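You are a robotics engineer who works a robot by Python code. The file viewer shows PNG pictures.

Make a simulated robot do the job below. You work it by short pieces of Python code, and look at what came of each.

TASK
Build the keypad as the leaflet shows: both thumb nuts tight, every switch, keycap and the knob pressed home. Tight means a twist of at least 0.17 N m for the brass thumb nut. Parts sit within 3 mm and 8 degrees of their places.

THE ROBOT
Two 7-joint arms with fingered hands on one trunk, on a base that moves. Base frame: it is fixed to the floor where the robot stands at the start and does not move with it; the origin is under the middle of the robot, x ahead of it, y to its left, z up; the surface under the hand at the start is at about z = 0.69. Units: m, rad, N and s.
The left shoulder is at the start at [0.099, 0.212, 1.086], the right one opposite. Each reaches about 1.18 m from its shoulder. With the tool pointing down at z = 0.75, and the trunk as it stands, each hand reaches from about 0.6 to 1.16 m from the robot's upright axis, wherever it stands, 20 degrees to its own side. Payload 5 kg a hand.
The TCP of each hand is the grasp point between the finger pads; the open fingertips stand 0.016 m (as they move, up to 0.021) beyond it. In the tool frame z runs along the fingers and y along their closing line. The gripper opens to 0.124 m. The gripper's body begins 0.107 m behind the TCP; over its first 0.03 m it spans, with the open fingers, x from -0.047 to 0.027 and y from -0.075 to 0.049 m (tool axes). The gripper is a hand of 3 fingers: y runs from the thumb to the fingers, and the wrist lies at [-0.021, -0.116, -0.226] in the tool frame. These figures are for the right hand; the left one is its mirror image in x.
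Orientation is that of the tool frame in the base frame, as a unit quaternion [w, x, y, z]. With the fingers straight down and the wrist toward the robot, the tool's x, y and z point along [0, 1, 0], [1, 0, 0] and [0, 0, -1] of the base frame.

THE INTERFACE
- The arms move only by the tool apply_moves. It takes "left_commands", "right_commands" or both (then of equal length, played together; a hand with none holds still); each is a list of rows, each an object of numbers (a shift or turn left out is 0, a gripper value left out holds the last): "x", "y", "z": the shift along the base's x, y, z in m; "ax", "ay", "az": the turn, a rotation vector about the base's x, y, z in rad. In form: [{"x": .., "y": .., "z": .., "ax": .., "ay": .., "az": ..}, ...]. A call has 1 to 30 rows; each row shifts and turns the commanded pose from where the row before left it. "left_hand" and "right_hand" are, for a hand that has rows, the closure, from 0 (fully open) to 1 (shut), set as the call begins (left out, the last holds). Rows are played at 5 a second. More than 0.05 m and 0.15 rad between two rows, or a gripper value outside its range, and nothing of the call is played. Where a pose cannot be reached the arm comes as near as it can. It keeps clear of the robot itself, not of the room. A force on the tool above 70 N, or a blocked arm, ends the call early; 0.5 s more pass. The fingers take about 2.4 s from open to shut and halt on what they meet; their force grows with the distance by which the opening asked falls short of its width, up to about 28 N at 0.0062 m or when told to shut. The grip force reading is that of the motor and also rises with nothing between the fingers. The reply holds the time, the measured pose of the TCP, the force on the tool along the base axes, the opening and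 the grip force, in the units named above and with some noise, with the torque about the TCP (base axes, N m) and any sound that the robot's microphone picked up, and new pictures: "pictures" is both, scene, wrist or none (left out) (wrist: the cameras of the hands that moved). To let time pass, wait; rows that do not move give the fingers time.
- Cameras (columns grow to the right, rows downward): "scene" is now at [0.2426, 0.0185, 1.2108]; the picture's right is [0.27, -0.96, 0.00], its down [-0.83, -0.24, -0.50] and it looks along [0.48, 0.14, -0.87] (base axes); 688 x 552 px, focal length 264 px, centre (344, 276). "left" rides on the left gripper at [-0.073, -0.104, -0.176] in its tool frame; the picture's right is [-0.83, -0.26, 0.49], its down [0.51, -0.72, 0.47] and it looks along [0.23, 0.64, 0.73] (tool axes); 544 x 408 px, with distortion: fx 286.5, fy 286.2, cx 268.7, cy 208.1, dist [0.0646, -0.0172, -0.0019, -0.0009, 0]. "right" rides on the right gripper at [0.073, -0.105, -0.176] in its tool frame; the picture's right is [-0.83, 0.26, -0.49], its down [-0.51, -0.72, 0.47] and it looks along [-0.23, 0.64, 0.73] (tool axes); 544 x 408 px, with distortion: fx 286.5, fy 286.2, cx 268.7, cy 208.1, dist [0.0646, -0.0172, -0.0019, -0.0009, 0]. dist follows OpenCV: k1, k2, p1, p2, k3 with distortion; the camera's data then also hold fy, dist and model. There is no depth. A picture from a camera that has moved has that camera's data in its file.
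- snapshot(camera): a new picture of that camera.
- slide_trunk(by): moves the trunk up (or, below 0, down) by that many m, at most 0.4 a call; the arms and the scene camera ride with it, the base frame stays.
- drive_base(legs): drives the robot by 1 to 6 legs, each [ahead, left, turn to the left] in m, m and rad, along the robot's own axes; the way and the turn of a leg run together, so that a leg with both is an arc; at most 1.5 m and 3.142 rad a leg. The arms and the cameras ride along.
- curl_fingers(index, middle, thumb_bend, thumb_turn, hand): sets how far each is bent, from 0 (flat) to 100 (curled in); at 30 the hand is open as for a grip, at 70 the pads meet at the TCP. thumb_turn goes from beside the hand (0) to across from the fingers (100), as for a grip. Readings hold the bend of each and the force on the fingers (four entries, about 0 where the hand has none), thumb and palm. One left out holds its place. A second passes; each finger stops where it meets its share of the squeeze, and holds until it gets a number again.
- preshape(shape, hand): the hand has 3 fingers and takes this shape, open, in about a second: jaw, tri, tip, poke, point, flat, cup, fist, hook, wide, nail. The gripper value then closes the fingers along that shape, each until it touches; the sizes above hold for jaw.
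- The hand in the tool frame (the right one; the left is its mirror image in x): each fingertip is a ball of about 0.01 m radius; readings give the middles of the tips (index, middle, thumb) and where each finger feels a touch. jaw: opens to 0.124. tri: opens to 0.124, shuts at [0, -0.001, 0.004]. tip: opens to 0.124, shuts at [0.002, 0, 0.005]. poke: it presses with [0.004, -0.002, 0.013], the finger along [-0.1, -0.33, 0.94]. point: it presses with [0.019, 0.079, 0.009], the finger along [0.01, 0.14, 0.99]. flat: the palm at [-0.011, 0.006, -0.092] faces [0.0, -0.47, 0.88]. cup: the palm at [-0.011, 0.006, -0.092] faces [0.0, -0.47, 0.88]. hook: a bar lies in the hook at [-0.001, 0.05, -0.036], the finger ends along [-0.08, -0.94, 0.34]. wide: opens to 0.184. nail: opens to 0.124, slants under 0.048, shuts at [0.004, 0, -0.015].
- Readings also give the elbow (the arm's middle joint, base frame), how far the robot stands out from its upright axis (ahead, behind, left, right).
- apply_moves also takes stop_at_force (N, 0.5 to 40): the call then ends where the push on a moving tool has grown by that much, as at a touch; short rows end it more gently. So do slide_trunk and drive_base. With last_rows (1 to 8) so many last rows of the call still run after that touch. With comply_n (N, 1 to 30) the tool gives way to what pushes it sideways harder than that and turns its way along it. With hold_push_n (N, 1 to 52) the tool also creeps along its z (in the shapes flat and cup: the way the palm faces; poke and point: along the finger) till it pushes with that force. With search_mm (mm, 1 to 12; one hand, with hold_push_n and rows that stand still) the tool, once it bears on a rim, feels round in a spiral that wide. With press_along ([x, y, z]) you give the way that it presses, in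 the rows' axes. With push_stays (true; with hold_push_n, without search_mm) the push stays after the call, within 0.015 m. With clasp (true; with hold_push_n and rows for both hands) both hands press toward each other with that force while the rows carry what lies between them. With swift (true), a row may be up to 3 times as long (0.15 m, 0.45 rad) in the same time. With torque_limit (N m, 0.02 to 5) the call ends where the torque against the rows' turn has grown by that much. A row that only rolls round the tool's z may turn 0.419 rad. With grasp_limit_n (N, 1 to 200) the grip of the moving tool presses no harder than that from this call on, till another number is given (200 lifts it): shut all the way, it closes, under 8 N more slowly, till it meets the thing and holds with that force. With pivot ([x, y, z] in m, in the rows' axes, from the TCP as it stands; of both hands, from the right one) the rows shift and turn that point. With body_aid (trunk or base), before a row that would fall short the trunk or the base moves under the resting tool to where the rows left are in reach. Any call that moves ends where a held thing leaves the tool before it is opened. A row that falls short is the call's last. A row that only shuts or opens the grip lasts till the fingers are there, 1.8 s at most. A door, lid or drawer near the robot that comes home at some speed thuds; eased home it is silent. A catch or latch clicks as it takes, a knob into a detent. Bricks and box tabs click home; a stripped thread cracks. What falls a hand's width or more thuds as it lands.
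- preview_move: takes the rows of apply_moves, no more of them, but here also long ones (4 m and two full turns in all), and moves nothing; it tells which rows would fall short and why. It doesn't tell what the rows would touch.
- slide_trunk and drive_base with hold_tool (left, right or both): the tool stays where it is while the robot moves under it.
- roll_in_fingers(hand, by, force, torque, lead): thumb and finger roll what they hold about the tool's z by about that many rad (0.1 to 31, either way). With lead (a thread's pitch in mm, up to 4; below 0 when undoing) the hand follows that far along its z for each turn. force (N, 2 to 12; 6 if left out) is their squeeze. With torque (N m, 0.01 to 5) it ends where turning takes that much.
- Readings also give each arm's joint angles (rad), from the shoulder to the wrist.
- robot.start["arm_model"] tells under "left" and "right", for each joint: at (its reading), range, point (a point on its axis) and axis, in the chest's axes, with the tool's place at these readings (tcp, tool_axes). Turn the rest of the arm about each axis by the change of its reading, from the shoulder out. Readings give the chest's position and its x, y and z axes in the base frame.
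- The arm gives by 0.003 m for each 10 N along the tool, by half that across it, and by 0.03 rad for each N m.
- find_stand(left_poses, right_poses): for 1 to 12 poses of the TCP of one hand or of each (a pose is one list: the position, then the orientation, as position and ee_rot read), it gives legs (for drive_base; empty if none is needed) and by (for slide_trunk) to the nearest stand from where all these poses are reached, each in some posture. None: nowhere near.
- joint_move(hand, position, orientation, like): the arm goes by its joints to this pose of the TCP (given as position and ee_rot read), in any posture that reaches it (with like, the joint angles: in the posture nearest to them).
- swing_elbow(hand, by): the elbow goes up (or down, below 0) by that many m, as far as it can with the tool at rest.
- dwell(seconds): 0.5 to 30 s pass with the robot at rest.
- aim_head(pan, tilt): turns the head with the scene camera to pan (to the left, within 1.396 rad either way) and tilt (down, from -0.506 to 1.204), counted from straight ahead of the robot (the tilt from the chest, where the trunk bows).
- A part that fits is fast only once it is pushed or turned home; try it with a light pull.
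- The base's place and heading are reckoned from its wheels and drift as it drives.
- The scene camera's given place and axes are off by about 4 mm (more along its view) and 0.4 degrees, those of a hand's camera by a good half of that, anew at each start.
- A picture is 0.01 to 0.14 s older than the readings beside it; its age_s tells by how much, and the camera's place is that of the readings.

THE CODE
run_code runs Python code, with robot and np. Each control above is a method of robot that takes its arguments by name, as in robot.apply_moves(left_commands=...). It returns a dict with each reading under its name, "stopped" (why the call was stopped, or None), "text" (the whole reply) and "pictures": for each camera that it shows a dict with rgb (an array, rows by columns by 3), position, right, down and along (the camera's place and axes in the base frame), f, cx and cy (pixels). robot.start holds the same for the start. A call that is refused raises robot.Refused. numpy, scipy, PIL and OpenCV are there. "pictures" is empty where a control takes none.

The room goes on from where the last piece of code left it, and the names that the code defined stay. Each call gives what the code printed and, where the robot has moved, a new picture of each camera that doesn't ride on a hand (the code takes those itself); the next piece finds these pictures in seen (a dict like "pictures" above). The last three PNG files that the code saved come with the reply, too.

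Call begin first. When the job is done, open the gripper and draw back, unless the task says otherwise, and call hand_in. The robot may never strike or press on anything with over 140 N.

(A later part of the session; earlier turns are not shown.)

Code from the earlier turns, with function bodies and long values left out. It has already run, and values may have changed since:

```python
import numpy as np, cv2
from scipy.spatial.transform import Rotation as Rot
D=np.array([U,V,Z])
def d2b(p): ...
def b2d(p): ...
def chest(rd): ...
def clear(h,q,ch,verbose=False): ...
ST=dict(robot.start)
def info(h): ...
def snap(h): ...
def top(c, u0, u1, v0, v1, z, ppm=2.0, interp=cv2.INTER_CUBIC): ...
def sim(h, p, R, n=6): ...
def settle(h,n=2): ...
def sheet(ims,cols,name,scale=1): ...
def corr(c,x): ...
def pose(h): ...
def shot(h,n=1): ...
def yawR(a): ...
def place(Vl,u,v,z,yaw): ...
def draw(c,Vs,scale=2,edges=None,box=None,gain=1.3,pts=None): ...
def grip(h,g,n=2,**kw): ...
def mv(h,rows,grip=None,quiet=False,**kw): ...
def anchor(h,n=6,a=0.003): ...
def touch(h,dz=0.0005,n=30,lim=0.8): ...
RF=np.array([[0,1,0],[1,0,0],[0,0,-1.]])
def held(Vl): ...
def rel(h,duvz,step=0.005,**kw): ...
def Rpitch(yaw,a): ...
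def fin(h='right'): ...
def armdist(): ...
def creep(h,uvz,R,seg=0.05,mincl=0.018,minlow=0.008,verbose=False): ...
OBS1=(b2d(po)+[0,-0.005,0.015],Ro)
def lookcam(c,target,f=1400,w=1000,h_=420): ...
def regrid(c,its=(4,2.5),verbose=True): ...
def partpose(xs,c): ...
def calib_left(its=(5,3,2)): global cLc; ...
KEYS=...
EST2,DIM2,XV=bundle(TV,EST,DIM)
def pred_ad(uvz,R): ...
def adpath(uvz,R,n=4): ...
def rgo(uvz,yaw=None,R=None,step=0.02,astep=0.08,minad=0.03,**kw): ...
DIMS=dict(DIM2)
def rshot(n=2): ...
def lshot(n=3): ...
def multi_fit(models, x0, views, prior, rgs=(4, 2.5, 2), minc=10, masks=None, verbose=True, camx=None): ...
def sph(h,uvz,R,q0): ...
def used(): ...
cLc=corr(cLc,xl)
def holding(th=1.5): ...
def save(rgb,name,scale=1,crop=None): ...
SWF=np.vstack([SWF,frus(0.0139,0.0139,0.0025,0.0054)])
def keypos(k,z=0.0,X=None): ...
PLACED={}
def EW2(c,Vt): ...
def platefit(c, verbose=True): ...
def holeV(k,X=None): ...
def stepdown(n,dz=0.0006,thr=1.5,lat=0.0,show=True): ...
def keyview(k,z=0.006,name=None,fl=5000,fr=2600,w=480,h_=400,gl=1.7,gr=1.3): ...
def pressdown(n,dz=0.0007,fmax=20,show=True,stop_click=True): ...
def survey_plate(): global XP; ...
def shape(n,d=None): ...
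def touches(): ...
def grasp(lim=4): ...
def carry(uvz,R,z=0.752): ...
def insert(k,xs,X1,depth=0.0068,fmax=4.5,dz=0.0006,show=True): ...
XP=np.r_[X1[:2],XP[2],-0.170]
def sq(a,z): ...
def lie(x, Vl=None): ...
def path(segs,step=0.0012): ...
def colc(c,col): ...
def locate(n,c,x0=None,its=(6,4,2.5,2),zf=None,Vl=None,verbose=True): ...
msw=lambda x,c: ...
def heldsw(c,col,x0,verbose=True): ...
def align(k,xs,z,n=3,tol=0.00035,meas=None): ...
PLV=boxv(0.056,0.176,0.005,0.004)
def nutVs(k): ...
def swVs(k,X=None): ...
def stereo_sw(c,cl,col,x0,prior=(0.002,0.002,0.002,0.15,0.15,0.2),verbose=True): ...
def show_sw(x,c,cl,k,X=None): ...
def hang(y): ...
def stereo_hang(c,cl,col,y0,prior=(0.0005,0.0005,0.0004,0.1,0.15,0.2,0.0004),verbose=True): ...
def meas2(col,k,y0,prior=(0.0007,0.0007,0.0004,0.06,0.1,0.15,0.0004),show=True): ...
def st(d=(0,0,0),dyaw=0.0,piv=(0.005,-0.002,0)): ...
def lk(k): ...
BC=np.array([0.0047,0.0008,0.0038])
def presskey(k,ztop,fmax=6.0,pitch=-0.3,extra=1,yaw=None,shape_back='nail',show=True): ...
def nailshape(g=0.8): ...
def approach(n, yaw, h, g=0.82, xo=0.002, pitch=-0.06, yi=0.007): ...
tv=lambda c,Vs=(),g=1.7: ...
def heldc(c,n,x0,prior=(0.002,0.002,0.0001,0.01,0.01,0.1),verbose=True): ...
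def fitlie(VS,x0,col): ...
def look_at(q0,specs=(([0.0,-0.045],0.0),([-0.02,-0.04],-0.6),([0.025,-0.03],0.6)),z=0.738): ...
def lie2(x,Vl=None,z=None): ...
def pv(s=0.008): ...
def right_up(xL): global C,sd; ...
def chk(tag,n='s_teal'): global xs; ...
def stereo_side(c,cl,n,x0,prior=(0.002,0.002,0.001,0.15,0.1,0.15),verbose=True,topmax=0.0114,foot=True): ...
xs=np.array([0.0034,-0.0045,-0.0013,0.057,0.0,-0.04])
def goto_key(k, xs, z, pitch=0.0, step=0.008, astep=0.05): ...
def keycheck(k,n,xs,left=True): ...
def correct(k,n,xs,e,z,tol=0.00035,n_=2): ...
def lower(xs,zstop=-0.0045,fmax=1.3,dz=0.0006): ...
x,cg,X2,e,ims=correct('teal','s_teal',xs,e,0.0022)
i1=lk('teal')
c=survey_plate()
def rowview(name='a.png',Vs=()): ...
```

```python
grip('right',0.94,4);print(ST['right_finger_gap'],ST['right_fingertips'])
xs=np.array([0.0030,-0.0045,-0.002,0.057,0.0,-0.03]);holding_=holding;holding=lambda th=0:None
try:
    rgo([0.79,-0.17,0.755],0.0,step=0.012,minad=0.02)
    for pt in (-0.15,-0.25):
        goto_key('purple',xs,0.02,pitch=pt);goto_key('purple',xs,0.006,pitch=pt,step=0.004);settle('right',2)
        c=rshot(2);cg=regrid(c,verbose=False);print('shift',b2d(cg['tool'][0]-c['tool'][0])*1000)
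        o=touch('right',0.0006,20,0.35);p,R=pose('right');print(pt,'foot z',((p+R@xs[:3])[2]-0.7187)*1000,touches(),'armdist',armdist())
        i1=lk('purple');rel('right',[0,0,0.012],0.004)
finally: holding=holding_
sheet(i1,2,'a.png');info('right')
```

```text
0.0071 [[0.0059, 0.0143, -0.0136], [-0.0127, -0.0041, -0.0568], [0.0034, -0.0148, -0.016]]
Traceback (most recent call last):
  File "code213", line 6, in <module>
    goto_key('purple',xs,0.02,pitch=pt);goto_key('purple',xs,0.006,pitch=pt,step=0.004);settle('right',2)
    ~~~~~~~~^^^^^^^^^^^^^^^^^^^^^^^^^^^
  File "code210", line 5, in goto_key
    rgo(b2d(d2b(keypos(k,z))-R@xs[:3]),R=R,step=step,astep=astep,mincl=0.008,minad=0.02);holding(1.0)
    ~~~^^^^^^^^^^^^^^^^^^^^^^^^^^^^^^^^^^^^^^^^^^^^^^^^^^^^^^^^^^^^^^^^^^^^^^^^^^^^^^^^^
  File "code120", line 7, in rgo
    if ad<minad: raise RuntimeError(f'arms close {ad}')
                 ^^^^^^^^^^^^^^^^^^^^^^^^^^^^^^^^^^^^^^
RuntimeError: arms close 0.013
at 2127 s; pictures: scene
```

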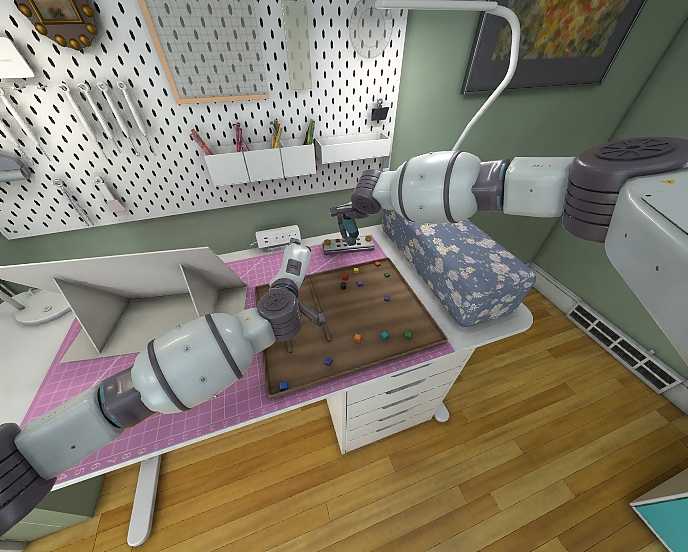

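```python
ch=chest(ST);qL_=np.array(ST['left_joint angles']);qR_=np.array(ST['right_joint angles'])
RS=[sph('right',keypos(k,z),Rpitch(-0.2,pt),qR_)[0] for k,z,pt in (('purple',0.0,-0.3),('purple',0.03,-0.3),('purple',0.0,-0.15),('red',0.02,-0.3))]
for d in ([-0.05,0.02,-0.01],[-0.07,0.035,-0.01],[-0.08,0.045,-0.01],[-0.07,0.05,-0.01],[-0.1,0.05,-0.01],[-0.1,0.06,-0.01],[-0.12,0.06,-0.01]):
    (A,ra,na),q,e=sph('left',np.array(OBS1[0])+d,OBS1[1],qL_);o=[]
    for S,r_,n_ in RS:
        M=np.linalg.norm(A[:,None]-S[None],axis=2)-ra[:,None]-r_[None];i,j=np.unravel_index(M.argmin(),M.shape);o.append((round(float(M.min()),3),na[i],n_[j]))
    print(d,clear('left',q,ch,True),round(e,4),o)
```

```text
[-0.05, 0.02, -0.01] (np.float64(0.041), 'stand', 'fore') 0.0 [(-0.009, 'hand', 'cam'), (-0.002, 'hand', 'cam'), (0.009, 'hand', 'cam'), (0.011, 'hand', 'cam')]
[-0.07, 0.035, -0.01] (np.float64(0.039), 'stand', 'fore') 0.0 [(0.012, 'fing', 'cam'), (0.018, 'hand', 'cam'), (0.028, 'fing', 'cam'), (0.029, 'fing', 'cam')]
[-0.08, 0.045, -0.01] (np.float64(0.05), 'stand', 'fore') 0.0 [(0.022, 'fing', 'cam'), (0.031, 'hand', 'cam'), (0.039, 'fing', 'cam'), (0.04, 'fing', 'cam')]
[-0.07, 0.05, -0.01] (np.float64(0.041), 'stand', 'fore') 0.0 [(0.026, 'hand', 'cam'), (0.031, 'hand', 'cam'), (0.041, 'fing', 'cam'), (0.041, 'fing', 'cam')]
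[-0.1, 0.05, -0.01] (np.float64(0.055), 'stand', 'hand') 0.0 [(0.03, 'fing', 'cam'), (0.043, 'fing', 'cam'), (0.051, 'fing', 'cam'), (0.052, 'fing', 'cam')]
[-0.1, 0.06, -0.01] (np.float64(0.045), 'stand', 'hand') 0.0 [(0.039, 'fing', 'cam'), (0.051, 'fing', 'cam'), (0.059, 'fing', 'cam'), (0.06, 'fing', 'cam')]
[-0.12, 0.06, -0.01] (np.float64(0.048), 'stand', 'hand') 0.0 [(0.046, 'fing', 'cam'), (0.057, 'fing', 'cam'), (0.068, 'fing', 'cam'), (0.07, 'fing', 'cam')]
at 2127 s; pictures: none, as the robot has not moved
```

```python
OBS3=(np.array(OBS1[0])+[-0.09,0.055,-0.01],OBS1[1])
def pin_left():
    global cLc
    calib_left();cl=lshot(4)
    ms=[lambda x:nutVs(0),lambda x:nutVs(1),lambda x:place(PLV,*XP[:4])]
    def mk(j,i,x):
        if j<2: return lambda c,uv,P:P[:,2]>0.7235
        return lambda c,uv,P:(P[:,2]<0.716)
    xl=multi_fit(ms,np.zeros(6),[cl],[0.002]*3+[0.0006]*3,masks=mk,camx=lambda x,c:corr(c,x));cLc=corr(cLc,xl)
creep('left',OBS3[0],OBS3[1],seg=0.03);settle('left',3);anchor('left',4,0.002);settle('left',3);pin_left()
rowview('b.png',[place(PLV,*XP[:4]),nutVs(0),nutVs(1)]+[swVs(k) for k in PLACED]+[holeV(k) for k in KEYS if k not in PLACED])
holding=lambda th=0:None;ims=[]
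try:
    for pt in (-0.15,-0.25):
        goto_key('purple',xs,0.02,pitch=pt);goto_key('purple',xs,0.006,pitch=pt,step=0.004);settle('right',2)
        c=rshot(2);cg=regrid(c,verbose=False);print('shift',b2d(cg['tool'][0]-c['tool'][0])*1000)
        o=touch('right',0.0006,20,0.35);p,R=pose('right');print(pt,'foot z',((p+R@xs[:3])[2]-0.7187)*1000,touches(),'armdist',armdist())
        ims+=lk('purple');rel('right',[0,0,0.012],0.004)
finally: holding=holding_
sheet(ims,4,'a.png');info('right')
```

```text
2 [0.6715 0.0608 0.7808] (np.float64(0.05), 'stand', 'hand') (0.03, 'cam') 0.104 [0.2762 0.5382 0.8555]
left cal n 111 [-1.8  1.  -2.9 -2.3  0.2 -1.7] 0.11245335347588775
mfit [(0, 0, 12), (1, 0, 14), (2, 0, 111)] med 0.03 [ 0.4   0.66  0.18  0.87 -0.65  3.32]
shift [-0.0519  0.5325 -0.0739]
[(0.7189, 0.0), (0.7184, 0.2), (0.7178, 0.4), (0.7173, 0.0), (0.7167, 1.4)] [1.2 0.1 0.  0.  0.1 0. ]
-0.15 foot z -0.9852754709924749 [[0.0054, 0.0261, -0.0072], None, None] armdist 0.048
shift [-0.0138  0.9123 -0.0814]
[(0.7182, 0.2), (0.7176, 0.3), (0.717, 0.4), (0.7164, 0.2), (0.7159, 0.5)] [0.1 0.  0.  0.  0.4 0. ]
-0.25 foot z -2.2568103620049795 [None, None, [-0.0006, -0.0152, -0.0061]] armdist 0.036
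right t 2152.6 desk [ 0.8244 -0.1511  0.7278] base [0.8296 0.1189 0.7278] F [-0.7, 0.3, 0.2] gap 0.007 ff [0.0, 0.1, 0.0, 0.0, 0.1, 0.0] elbow [ 0.3151 -0.3851  1.0645] q [2.021, 0.613, -1.84, 1.386, 0.463, -0.846, 1.532] (np.float64(0.059), 'wall', 'fing')
at 2153 s; pictures: scene, b.png, a.png
```

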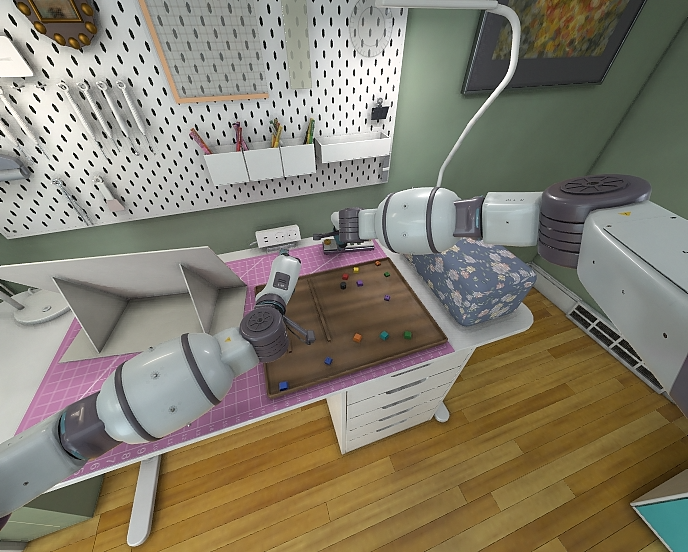

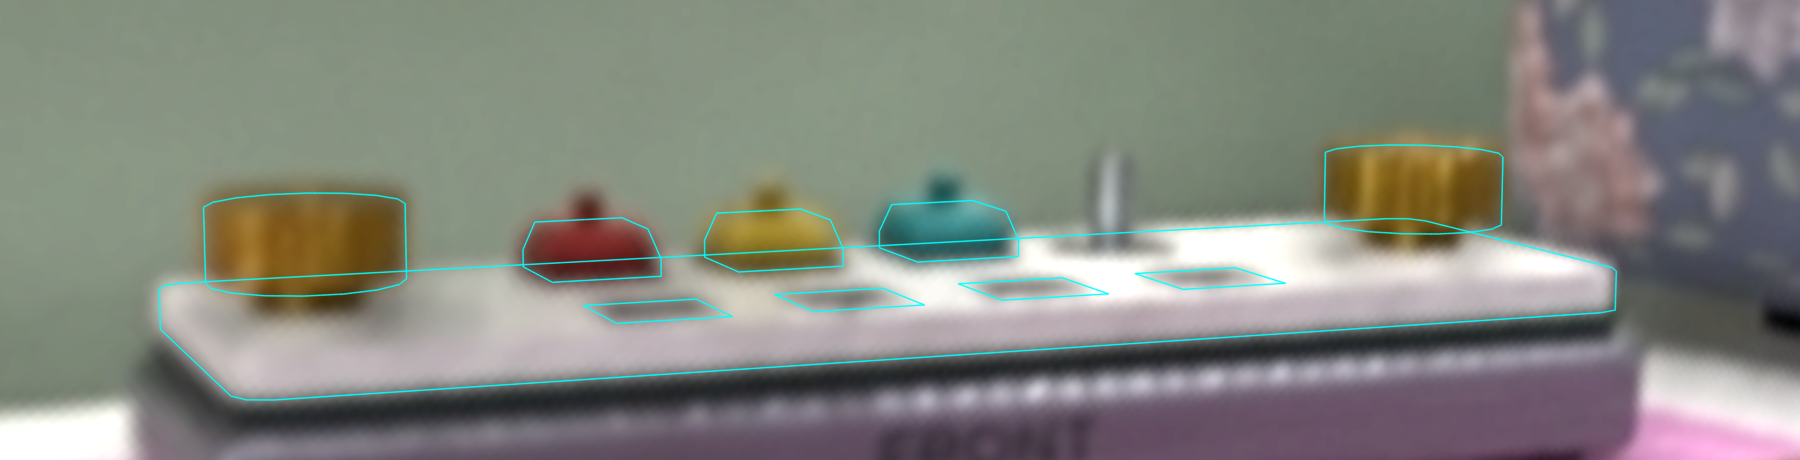

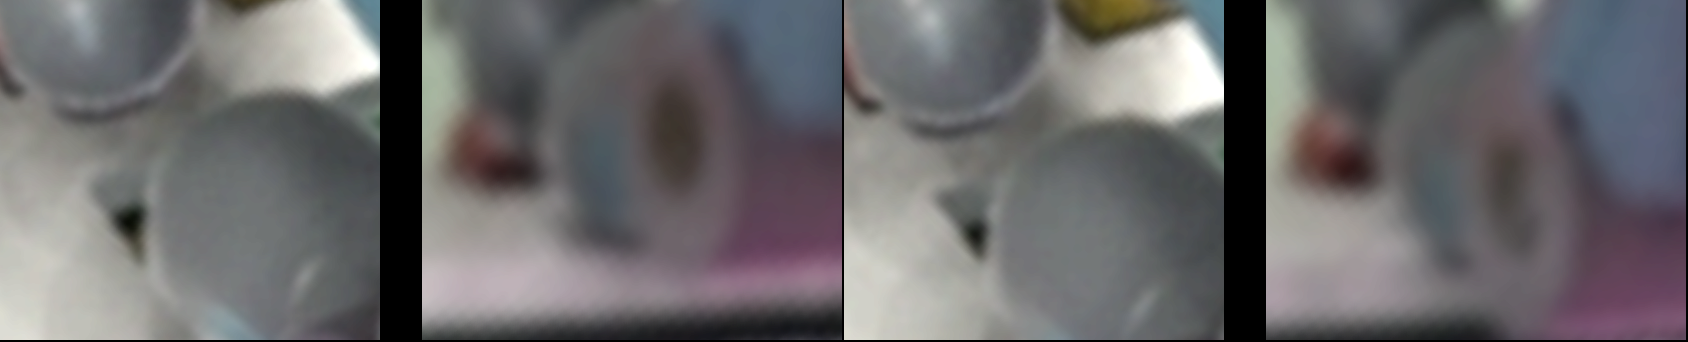

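```python
def away(): 
    p=b2d(pose('right')[0]);rgo([p[0]-0.004,p[1],0.756],step=0.008,minad=0.015,mincl=0.008);rgo([0.77,-0.21,0.756],R=Rpitch(0.0,-0.06),step=0.014,minad=0.015,mincl=0.008)
def pick_sw(n,yaw,h=0.0027):
    c0,x,xt,ims=approach(n,yaw,h,xo=0.003)
    ca,cb,tm=grasp(4)
    xs=heldc(cb,n,np.array([xt[0]+0.0003,-0.0043,xt[2]+0.0003,0.057,0,-0.03]),prior=(0.001,0.0005,0.00005,0.002,0.002,0.04))
    return xs,ims+[tv(cb,[held(shape(n))(xs,cb)])]
def carry2(z=0.742):
    p=b2d(pose('right')[0]);rel('right',[0,0,0.724-p[2]],0.006);holding(1.0);p=b2d(pose('right')[0]);tgt=np.array([0.775,-0.19,z])
    k=int(np.ceil(np.linalg.norm(tgt-p)/0.12));R0_=pose('right')[1];dr=Rot.from_matrix(Rpitch(-0.1,-0.1)@R0_.T).as_rotvec()
    for i in range(1,k+1):
        q=p+(tgt-p)*i/k
        if i<k: q[2]=0.724
        rgo(q,R=Rot.from_rotvec(dr*i/k).as_matrix()@R0_,step=0.012,astep=0.05,mincl=0.008,minad=0.015);holding(1.0)
away();xs,ims=pick_sw('s_purple',-0.67);sheet(ims,4,'b.png')
carry2();goto_key('purple',xs,0.021,pitch=-0.1,step=0.01);goto_key('purple',xs,0.0055,pitch=-0.17,step=0.005);settle('right',3)
x,cg,X2,e,ims=keycheck('purple','s_purple',xs+[0,0,0.0005,0,0,0]);sheet(ims,2,'a.png',1.3)
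```

```text
[([0.0, 0.0, 0.0], -0.6), ([0.1, 0.1, 0.0], -0.3), ([0.0, 0.1, 0.0], -1.5), ([0.0, 0.1, 0.0], -0.7), ([0.1, 0.0, 0.0], -0.4), ([0.1, 0.0, 0.0], -0.1), ([0.0, 0.0, 0.0], 0.5), ([0.0, 0.0, 0.0], -0.1), ([0.0, 0.1, 0.1], 0.0)]
fit n 21 med|e| 0.09 inl 1.00 [ 0.5512 -0.2113 -0.6921]
foot in tool [ 3.52 -0.87 -3.1  58.16  3.13 -1.63] ff [0.0, 0.1, 0.0, 0.0, 0.0, 0.0]
  gap 0.0098 ff [2.9, 0.1, 0.1, 0.0, 2.6, 0.1] tips [[5.1, 15.4, -13.8], [2.7, -15.1, -16.7]] z 0.6944 F [1.0, -1.0, 0.3] grip 4.1 t 2174.8
touch index [ 1.8  7.  -7.7] thumb [  2.2  -7.3 -10.9]
  gap 0.0097 ff [3.2, 0.1, 0.0, 0.1, 3.1, 0.1] tips [[6.7, 14.0, -14.9], [2.7, -15.1, -16.7]] z 0.6994 F [-0.2, 0.1, 0.0] grip 4.0 t 2178.5
fit n 15 med|e| 0.03 inl 1.00 [ 0.0037 -0.0034 -0.0028  0.057   0.     -0.0376]
  foot-hole [-0.42 -0.67  5.9 ] in hand [  3.9  -3.3  -2.3  57.   -0.  -39.2] [[0.0016, 0.007, -0.0081], None, [0.002, -0.0079, -0.0106]]
at 2188 s; pictures: scene, b.png, a.png
```

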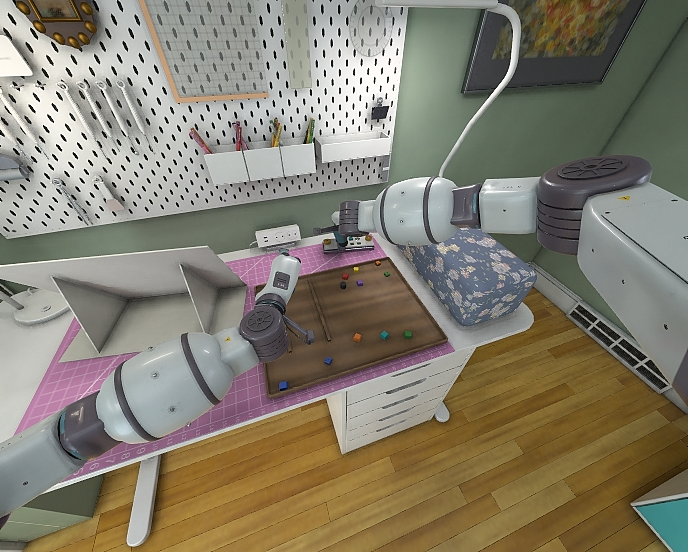

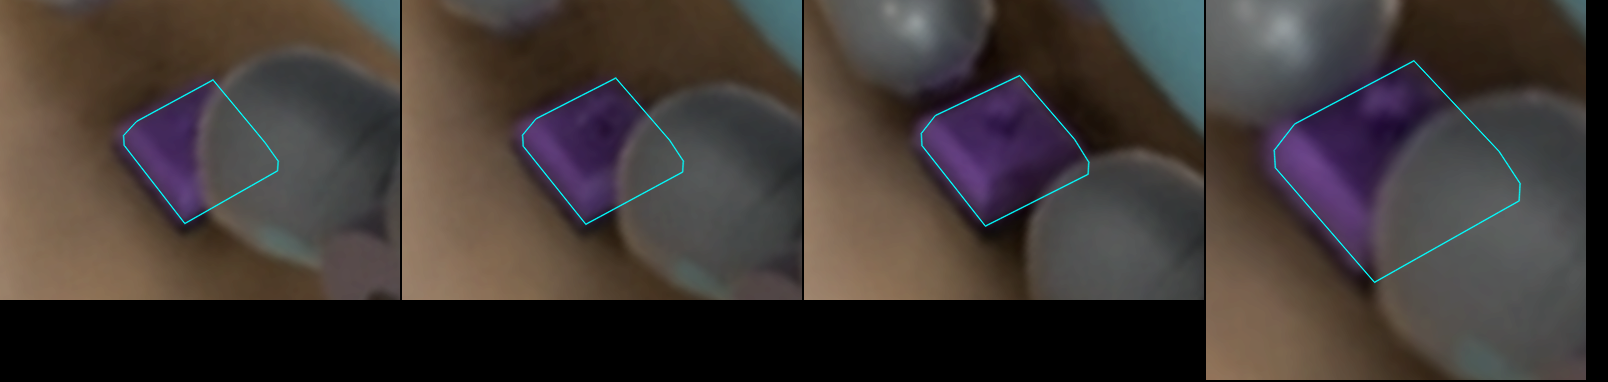

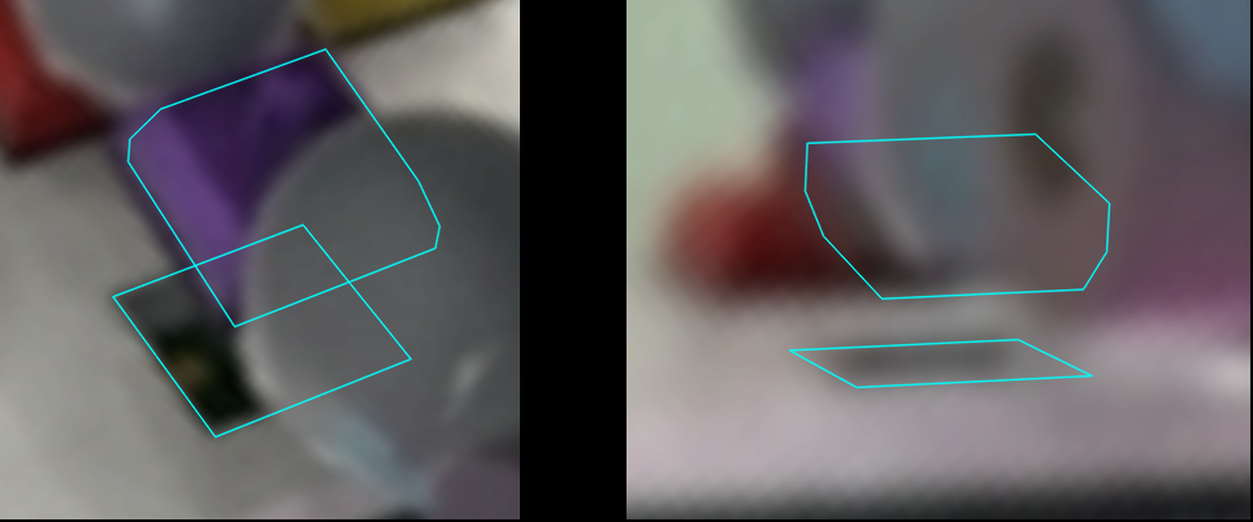

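```python
def keycheck(k,n,xs,left=True,prior=(0.001,0.001,0.00005,0.002,0.002,0.03),aim=(0,0)):
    c=rshot(3);cg=regrid(c,verbose=False);X2=platefit(cg,False);x=heldc(cg,n,xs,prior=prior,verbose=False)
    e=b2d(partpose(x,cg)[0])-keypos(k,0,X2)-yawR(X2[3])@np.array([*aim,0]);print('  foot-aim',((e@yawR(X2[3]))*1000).round(2),'in hand',(x*1000).round(1),touches())
    Vs=[held(shape(n))(x,cg),holeV(k,X2)]+([held(SWF)(x,cg)] if n[0]=='s' else []);P=d2b(keypos(k,0.006,X2));ims=[draw(lookcam(cg,P,2600,400,400),Vs[:2],1,gain=1.8)]
    if left: ims.append(draw(lookcam(lshot(3),P,5500,480,400),Vs[1:] if n[0]=='s' else Vs,1,gain=1.8))
    return x,cg,X2,e,ims
def correct(k,n,xs,e,z,tol=0.00035,n_=2,**kw):
    for i in range(n_):
        rel('right',[-e[0],-e[1],z-e[2]],0.002);settle('right',3)
        x,cg,X2,e,ims=keycheck(k,n,xs,left=True,**kw)
        if np.abs(e[:2]).max()<tol: break
    if np.abs(e[:2]).max()>=tol: rel('right',[-e[0]*0.7,-e[1]*0.7,0])
    return x,cg,X2,e,ims
xs=np.array([0.004,-0.0026,-0.0028,0.057,0,-0.035]);AIM=(0.0004,0)
x,cg,X2,e,ims=keycheck('purple','s_purple',xs,aim=AIM)
x,cg,X2,e,ims=correct('purple','s_purple',xs,e,0.003,aim=AIM)
zf=lower(x,zstop=-0.0022,fmax=0.9);i1=lk('purple');sheet(ims+i1,4,'a.png')
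```

```text
foot-aim [-1.01 -0.43  6.36] in hand [  4.2  -3.4  -2.8  57.    0.  -35. ] [[0.0016, 0.007, -0.0081], None, [0.002, -0.0079, -0.0106]]
  foot-aim [ 0.33 -0.16  2.84] in hand [  4.1  -3.5  -2.8  57.   -0.  -37.2] [[0.0013, 0.0067, -0.0081], None, [0.0014, -0.0079, -0.0115]]
  foot z 2.0 [ 0.3 -0.  -0.1] [3.1 3.1]
  foot z 1.2 [-0.3 -0.1 -0.1] [3. 3.]
  foot z 0.6 [-0.2 -0.4  0.3] [3.1 3.2]
  foot z 0.0 [-0.2 -0.  -0.2] [3.  3.1]
  foot z -0.6 [ 0.3 -0.2 -0. ] [3.  3.1]
  foot z -1.1 [-0.1 -0.2  0.3] [2.1 2.8]
  foot z -1.7 [0.8 0.7 0.6] [3.4 3.6]
  SOUND ['heard: snap']
  foot z -2.2 [ 1.4 -0.6  0.6] [2.5 1.3]
[[0.0024, 0.0053, -0.0066], None, [0.0027, -0.0059, -0.0076]]
at 2198 s; pictures: scene, a.png
```

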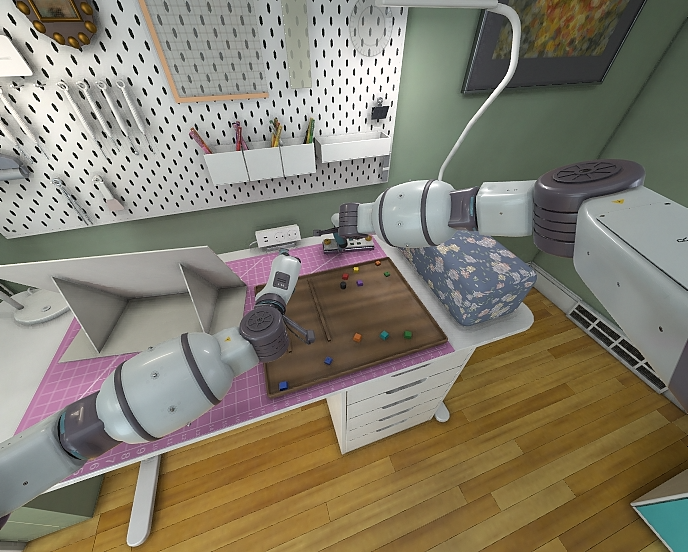

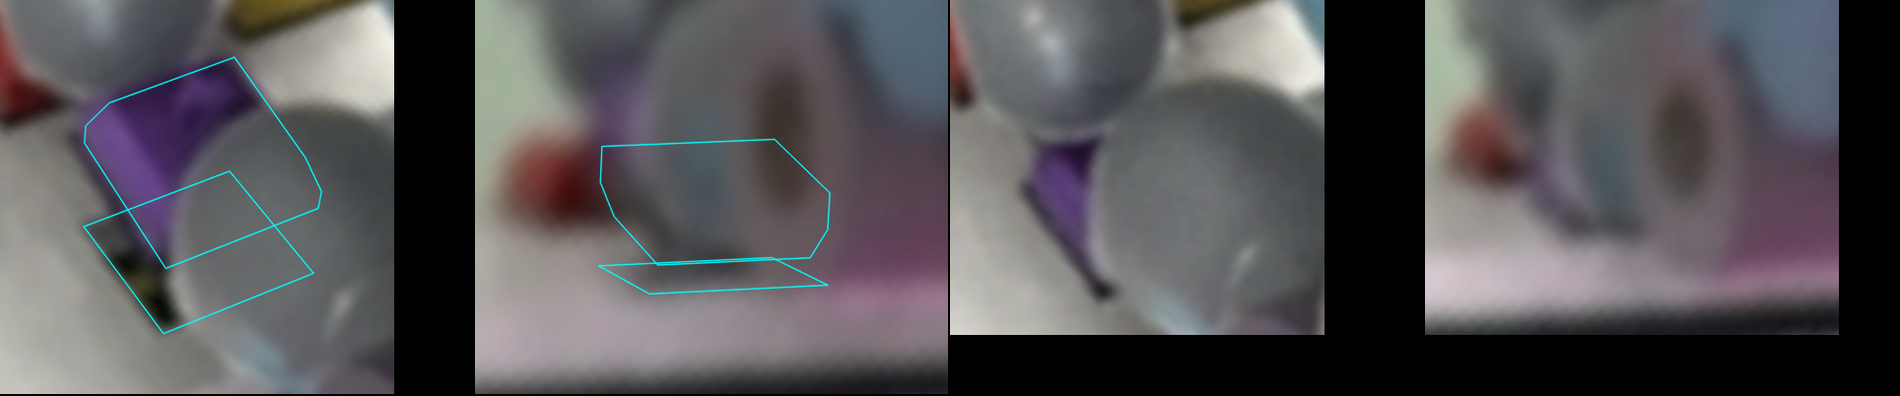

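```python
def release(g=0.905):
    mv('right',[dict(z=0.0007),dict(z=0.0007),dict(z=0),dict(z=0)],grip=g,quiet=True);fin();rel('right',[-0.001,0,0.014],0.003,quiet=True)
release();PLACED['purple']=0.010
sn=presskey('purple',0.0103,fmax=4.0,pitch=-0.25)
away();nailshape(0.82);rowview()
```

```text
gap 0.0115 ff [0.0, 0.1, 0.1, 0.0, 0.2, 0.1] tips [[5.1, 16.0, -13.0], [2.8, -16.6, -15.4]] z 0.7165 F [0.7, 0.3, -0.1] grip 0.0 t 2199.6
  z 0.7407 0.7409 [-0.3 -0.2  0.7] 0.6 [ 1.6 -0.1 -0.3]
  z 0.7400 0.7411 [-0.   0.1  1.5] 1.4 [-0.1 -0.3  0.2]
  z 0.7394 0.7408 [0.2 0.1 1.6] 1.8 [-0.1 -0.3  0.2]
  z 0.7387 0.7408 [-0.3  0.3  2.8] 3.1 [ 1.  -0.6  0. ]
  z 0.7380 0.7408 [-0.3 -0.4  3.4] 3.7 [ 0.6  0.3 -0.4]
  z 0.7373 0.7404 [-0.8 -0.1  4.8] 5.1 [ 1.8  0.  -0.6]
   ['right_touch: [[0.0043, 0.0, 0.0107], -, -]']
purple snap False
at 2226 s; pictures: scene, a.png
```

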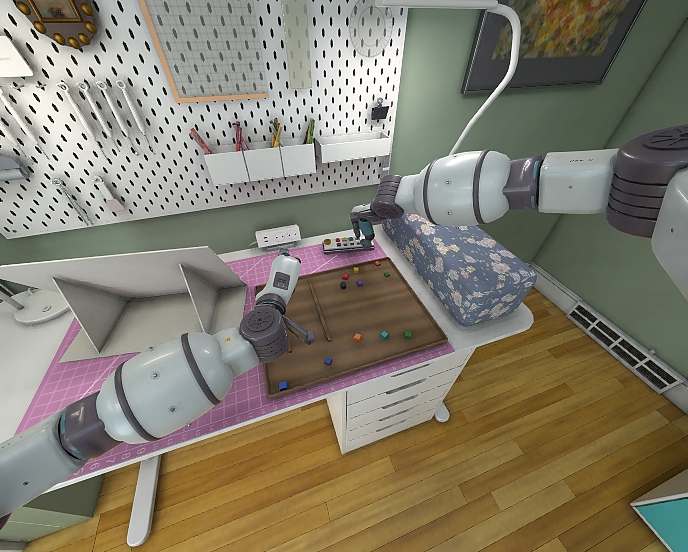

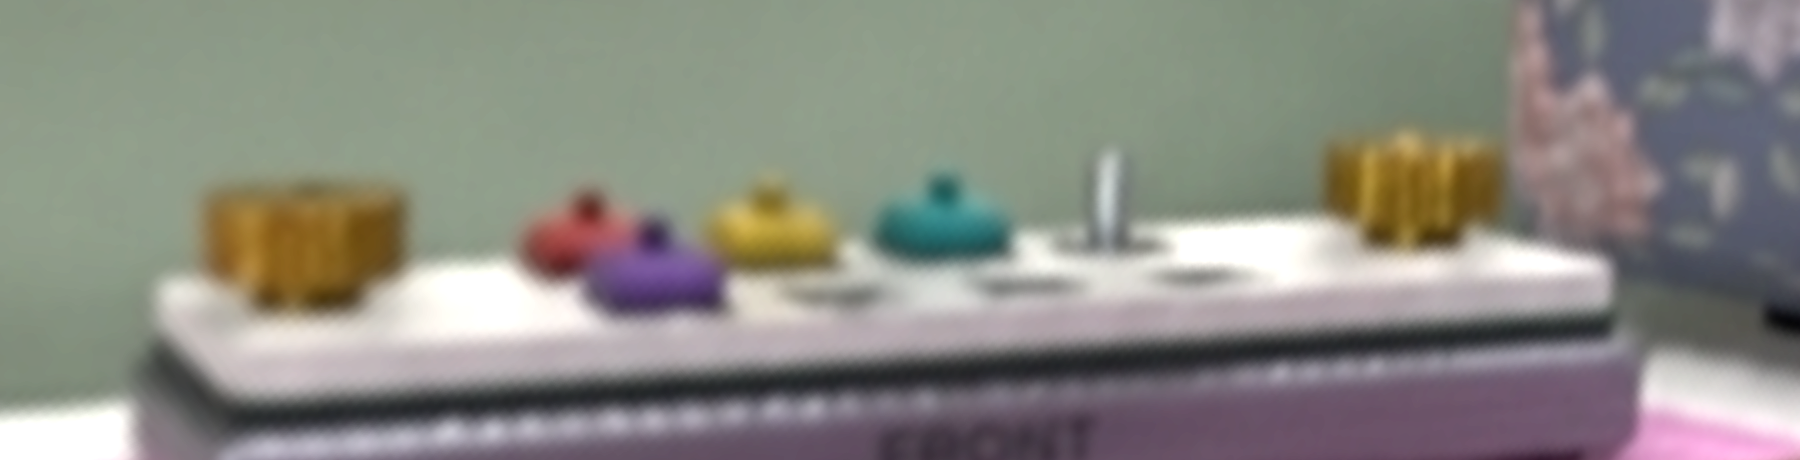

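```python
for n in ('s_orange','s_green'):
    y0=EST2[n][2];print(n,np.round(EST2[n],3),[(round(y,2),pred_ad([*EST2[n][:2],0.70],Rpitch(y,-0.06))[:2]) for y in (y0-np.pi/2,y0-0.785,y0)])
rgo([0.70,-0.27,0.745],-0.3,step=0.012,mincl=0.012);settle('right',3);c=rshot(3);info('right')
x,im=locate('s_orange',c);EST2['s_orange']=x
t1=np.clip(top(c,0.66,0.74,-0.31,-0.21,0.7083,7)*1.5,0,255).astype(np.uint8)
for u in np.arange(0.66,0.741,0.01): cv2.line(t1,(0,int((0.74-u)*7000)),(15,int((0.74-u)*7000)),(0,255,255),1)
for v in np.arange(-0.31,-0.209,0.01): cv2.line(t1,(int((-0.21-v)*7000),0),(int((-0.21-v)*7000),15),(0,255,255),1)
sheet([im,t1],2,'a.png')
```

```text
s_orange [ 0.703 -0.248  0.169] [(np.float64(-1.4), (0.076, (np.float64(0.039), 'bolster', 'fing'))), (np.float64(-0.62), (0.101, (np.float64(0.052), 'bolster', 'hand'))), (np.float64(0.17), (0.18, (np.float64(0.014), 'bolster', 'fore')))]
s_green [ 0.645 -0.255  0.147] [(np.float64(-1.42), (0.077, (np.float64(0.032), 'bolster', 'fing'))), (np.float64(-0.64), (0.107, (np.float64(0.046), 'bolster', 'hand'))), (np.float64(0.15), (0.198, (np.float64(0.011), 'bolster', 'fore')))]
right t 2228.5 desk [ 0.7002 -0.2699  0.745 ] base [ 0.7497 -0.0332  0.745 ] F [0.3, -1.3, 1.0] gap 0.0237 ff [0.0, 0.0, 0.1, 0.0, 0.0, 0.1] elbow [ 0.2387 -0.4763  1.1355] q [2.21, 0.866, -1.997, 1.599, 0.915, -0.888, 1.309] (np.float64(0.04), 'bolster', 'hand')
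fit n 39 med|e| 0.28 inl 0.92 [ 0.7013 -0.2473  0.192 ]
at 2229 s; pictures: scene, a.png
```

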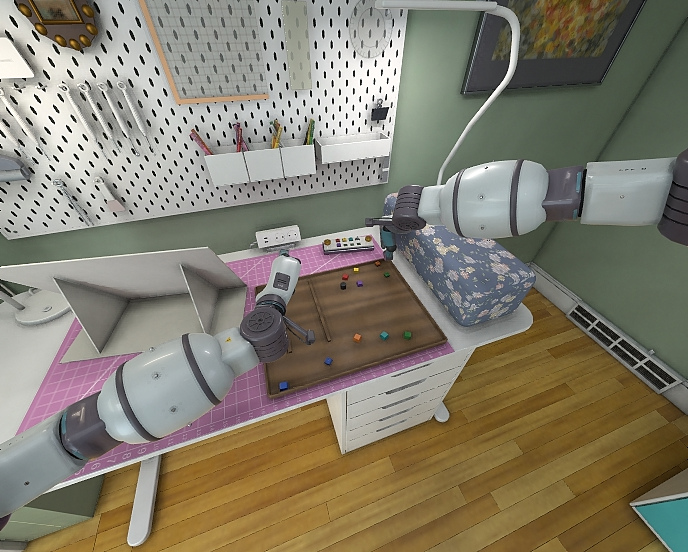

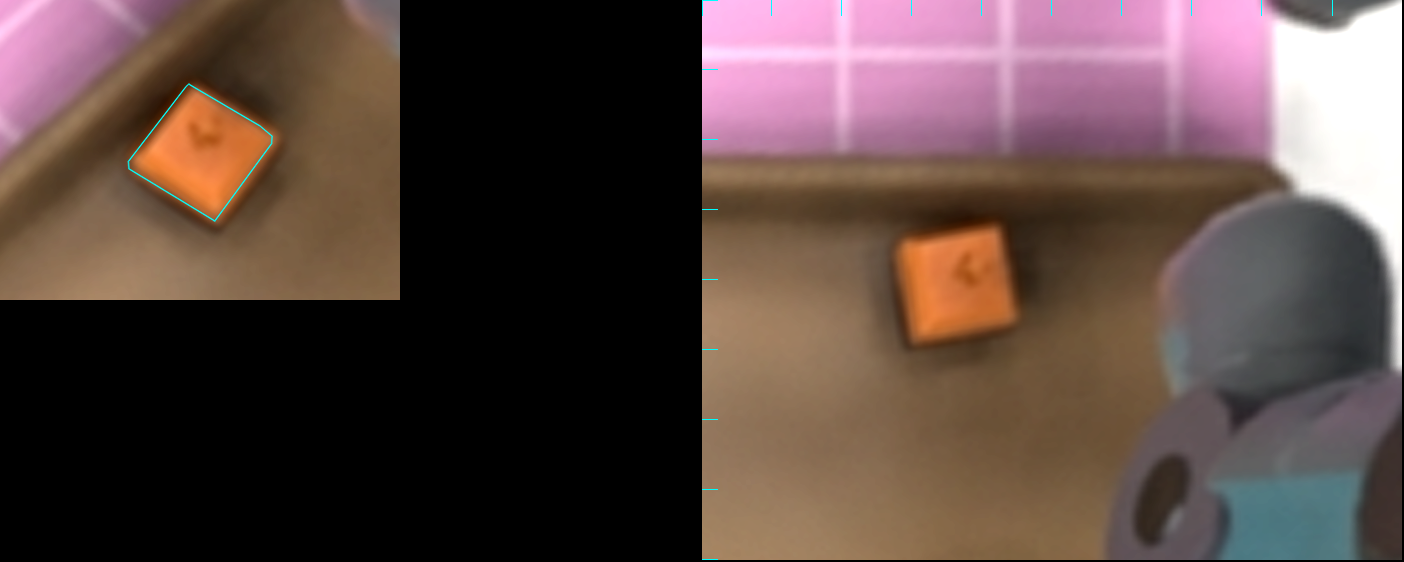

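```python
import inspect
names='mv rel grip settle anchor pose touch descend stepdown pressdown st fin tch touches info holding rgo tipgo safe_go creep Rdown Rpitch hover approach grasp carry carry2 away nailshape pick_sw goto_key keycheck correct lower release presskey servo roll armdist pred_ad rshot lshot regrid locate heldc colc shape held platefit survey_plate stereo_side multi_fit fit pmask platemask holeV swVs nutVs lk keyview two rowview tv toolview lookcam side top draw sheet save look_at seg basemove pin_left calib_left left_out left_in keypos d2b b2d'.split()
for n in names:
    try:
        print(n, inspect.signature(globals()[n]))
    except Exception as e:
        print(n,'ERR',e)
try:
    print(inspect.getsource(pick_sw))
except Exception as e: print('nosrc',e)
```

```text
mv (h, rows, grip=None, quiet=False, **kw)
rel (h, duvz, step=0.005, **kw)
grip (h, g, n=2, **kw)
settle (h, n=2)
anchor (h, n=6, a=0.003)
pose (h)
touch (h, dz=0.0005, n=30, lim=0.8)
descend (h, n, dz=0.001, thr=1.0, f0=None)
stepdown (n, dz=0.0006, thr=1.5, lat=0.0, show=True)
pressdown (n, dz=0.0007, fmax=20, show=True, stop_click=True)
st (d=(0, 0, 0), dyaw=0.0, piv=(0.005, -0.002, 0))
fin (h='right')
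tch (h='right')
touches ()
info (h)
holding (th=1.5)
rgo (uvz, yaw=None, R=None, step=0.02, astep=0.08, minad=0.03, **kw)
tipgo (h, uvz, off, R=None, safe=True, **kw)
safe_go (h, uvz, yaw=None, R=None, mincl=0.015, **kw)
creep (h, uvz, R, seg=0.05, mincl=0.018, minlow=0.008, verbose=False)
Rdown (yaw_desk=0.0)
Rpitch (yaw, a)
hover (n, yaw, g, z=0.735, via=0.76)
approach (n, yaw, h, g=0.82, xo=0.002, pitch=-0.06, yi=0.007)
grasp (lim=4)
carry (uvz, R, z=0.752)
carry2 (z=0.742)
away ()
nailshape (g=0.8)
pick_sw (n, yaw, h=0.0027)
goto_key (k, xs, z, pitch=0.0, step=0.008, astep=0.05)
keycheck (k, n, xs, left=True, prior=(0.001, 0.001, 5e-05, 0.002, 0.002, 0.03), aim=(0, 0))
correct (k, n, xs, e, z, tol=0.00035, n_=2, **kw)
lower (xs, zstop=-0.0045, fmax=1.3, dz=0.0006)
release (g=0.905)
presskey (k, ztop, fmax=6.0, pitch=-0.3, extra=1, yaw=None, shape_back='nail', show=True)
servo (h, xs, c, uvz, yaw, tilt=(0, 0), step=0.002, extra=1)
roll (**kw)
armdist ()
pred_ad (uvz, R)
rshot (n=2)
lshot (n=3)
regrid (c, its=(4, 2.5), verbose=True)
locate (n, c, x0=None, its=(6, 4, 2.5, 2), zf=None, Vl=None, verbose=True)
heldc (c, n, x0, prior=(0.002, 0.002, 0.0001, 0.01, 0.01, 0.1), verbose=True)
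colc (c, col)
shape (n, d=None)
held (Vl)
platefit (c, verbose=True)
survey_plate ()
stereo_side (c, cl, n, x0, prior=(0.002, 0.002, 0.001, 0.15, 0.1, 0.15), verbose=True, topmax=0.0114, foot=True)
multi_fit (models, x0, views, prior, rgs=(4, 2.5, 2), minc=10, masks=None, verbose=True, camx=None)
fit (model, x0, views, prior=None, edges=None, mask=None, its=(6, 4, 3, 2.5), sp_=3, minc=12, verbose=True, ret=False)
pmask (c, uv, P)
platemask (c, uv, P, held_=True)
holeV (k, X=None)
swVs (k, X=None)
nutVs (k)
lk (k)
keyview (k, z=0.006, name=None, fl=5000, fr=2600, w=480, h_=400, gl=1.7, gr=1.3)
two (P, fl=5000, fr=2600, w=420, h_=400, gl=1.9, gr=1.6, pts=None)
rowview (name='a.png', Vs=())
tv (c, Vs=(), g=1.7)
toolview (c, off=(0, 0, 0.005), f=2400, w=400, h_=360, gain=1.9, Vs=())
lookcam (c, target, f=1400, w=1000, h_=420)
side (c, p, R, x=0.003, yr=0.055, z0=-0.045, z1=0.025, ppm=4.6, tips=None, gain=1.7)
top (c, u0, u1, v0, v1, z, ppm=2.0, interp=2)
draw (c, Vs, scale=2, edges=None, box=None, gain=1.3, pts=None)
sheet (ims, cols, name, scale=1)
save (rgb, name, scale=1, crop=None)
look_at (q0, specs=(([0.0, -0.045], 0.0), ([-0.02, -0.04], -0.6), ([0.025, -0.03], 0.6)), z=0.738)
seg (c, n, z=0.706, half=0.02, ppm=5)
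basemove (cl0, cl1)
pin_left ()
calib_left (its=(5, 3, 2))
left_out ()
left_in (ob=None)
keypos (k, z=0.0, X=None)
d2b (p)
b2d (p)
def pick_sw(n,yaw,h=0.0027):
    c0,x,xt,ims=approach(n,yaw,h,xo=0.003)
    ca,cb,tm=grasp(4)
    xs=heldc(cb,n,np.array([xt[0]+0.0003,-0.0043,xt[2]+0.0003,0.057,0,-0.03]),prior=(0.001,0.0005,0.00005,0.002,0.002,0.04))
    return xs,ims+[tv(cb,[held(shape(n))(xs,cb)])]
at 2229 s; pictures: none, as the robot has not moved
```

```python
info('right');info('left')
c=rshot(3);cs=shot('scene',3)
save(c['rgb'],'a.png',2)
save(top(cs,0.35,0.92,-0.35,0.2,0.703,ppm=2.2),'b.png')
print(DIMS,BC)
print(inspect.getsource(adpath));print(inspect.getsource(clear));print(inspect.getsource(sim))
```

```text
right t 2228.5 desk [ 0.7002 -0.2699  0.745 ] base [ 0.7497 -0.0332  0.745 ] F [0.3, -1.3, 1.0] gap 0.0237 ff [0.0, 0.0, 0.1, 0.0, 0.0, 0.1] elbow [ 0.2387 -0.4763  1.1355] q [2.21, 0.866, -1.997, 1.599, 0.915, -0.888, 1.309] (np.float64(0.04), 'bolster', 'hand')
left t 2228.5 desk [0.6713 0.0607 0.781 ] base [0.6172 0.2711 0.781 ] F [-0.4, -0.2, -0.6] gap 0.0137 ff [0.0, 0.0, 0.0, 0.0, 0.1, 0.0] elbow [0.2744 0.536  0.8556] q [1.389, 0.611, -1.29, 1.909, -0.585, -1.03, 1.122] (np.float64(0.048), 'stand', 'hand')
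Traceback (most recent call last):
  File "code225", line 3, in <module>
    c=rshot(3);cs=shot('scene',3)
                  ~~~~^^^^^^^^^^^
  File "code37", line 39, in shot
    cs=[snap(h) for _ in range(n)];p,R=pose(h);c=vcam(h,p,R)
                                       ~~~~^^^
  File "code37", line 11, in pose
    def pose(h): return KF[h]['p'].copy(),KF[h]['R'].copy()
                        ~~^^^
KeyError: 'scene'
at 2229 s; pictures: none, as the robot has not moved
```

```python
c=rshot(3);cs=snap('scene')
save(c['rgb'],'a.png',2)
save(top(cs,0.35,0.92,-0.35,0.2,0.703,ppm=2.2),'b.png')
print(DIMS,BC)
```

```text
{'sa': np.float64(0.01361335028372239), 'sb': np.float64(0.012119227033979104), 'sz0': np.float64(0.009974315114949568), 'sz1': np.float64(0.011824943870730267), 'szf': np.float64(0.006216985748354079), 'ka': np.float64(0.01716668993794811), 'kb': np.float64(0.014724360981723977), 'kh': np.float64(0.010372212563131807), 'nr': 0.0119, 'nh': 0.0142, 'br': np.float64(0.008856570158526682), 'bh': np.float64(0.01607132637116819), 'zf': 0.6975} [0.0047 0.0008 0.0038]
at 2229 s; pictures: a.png, b.png
```

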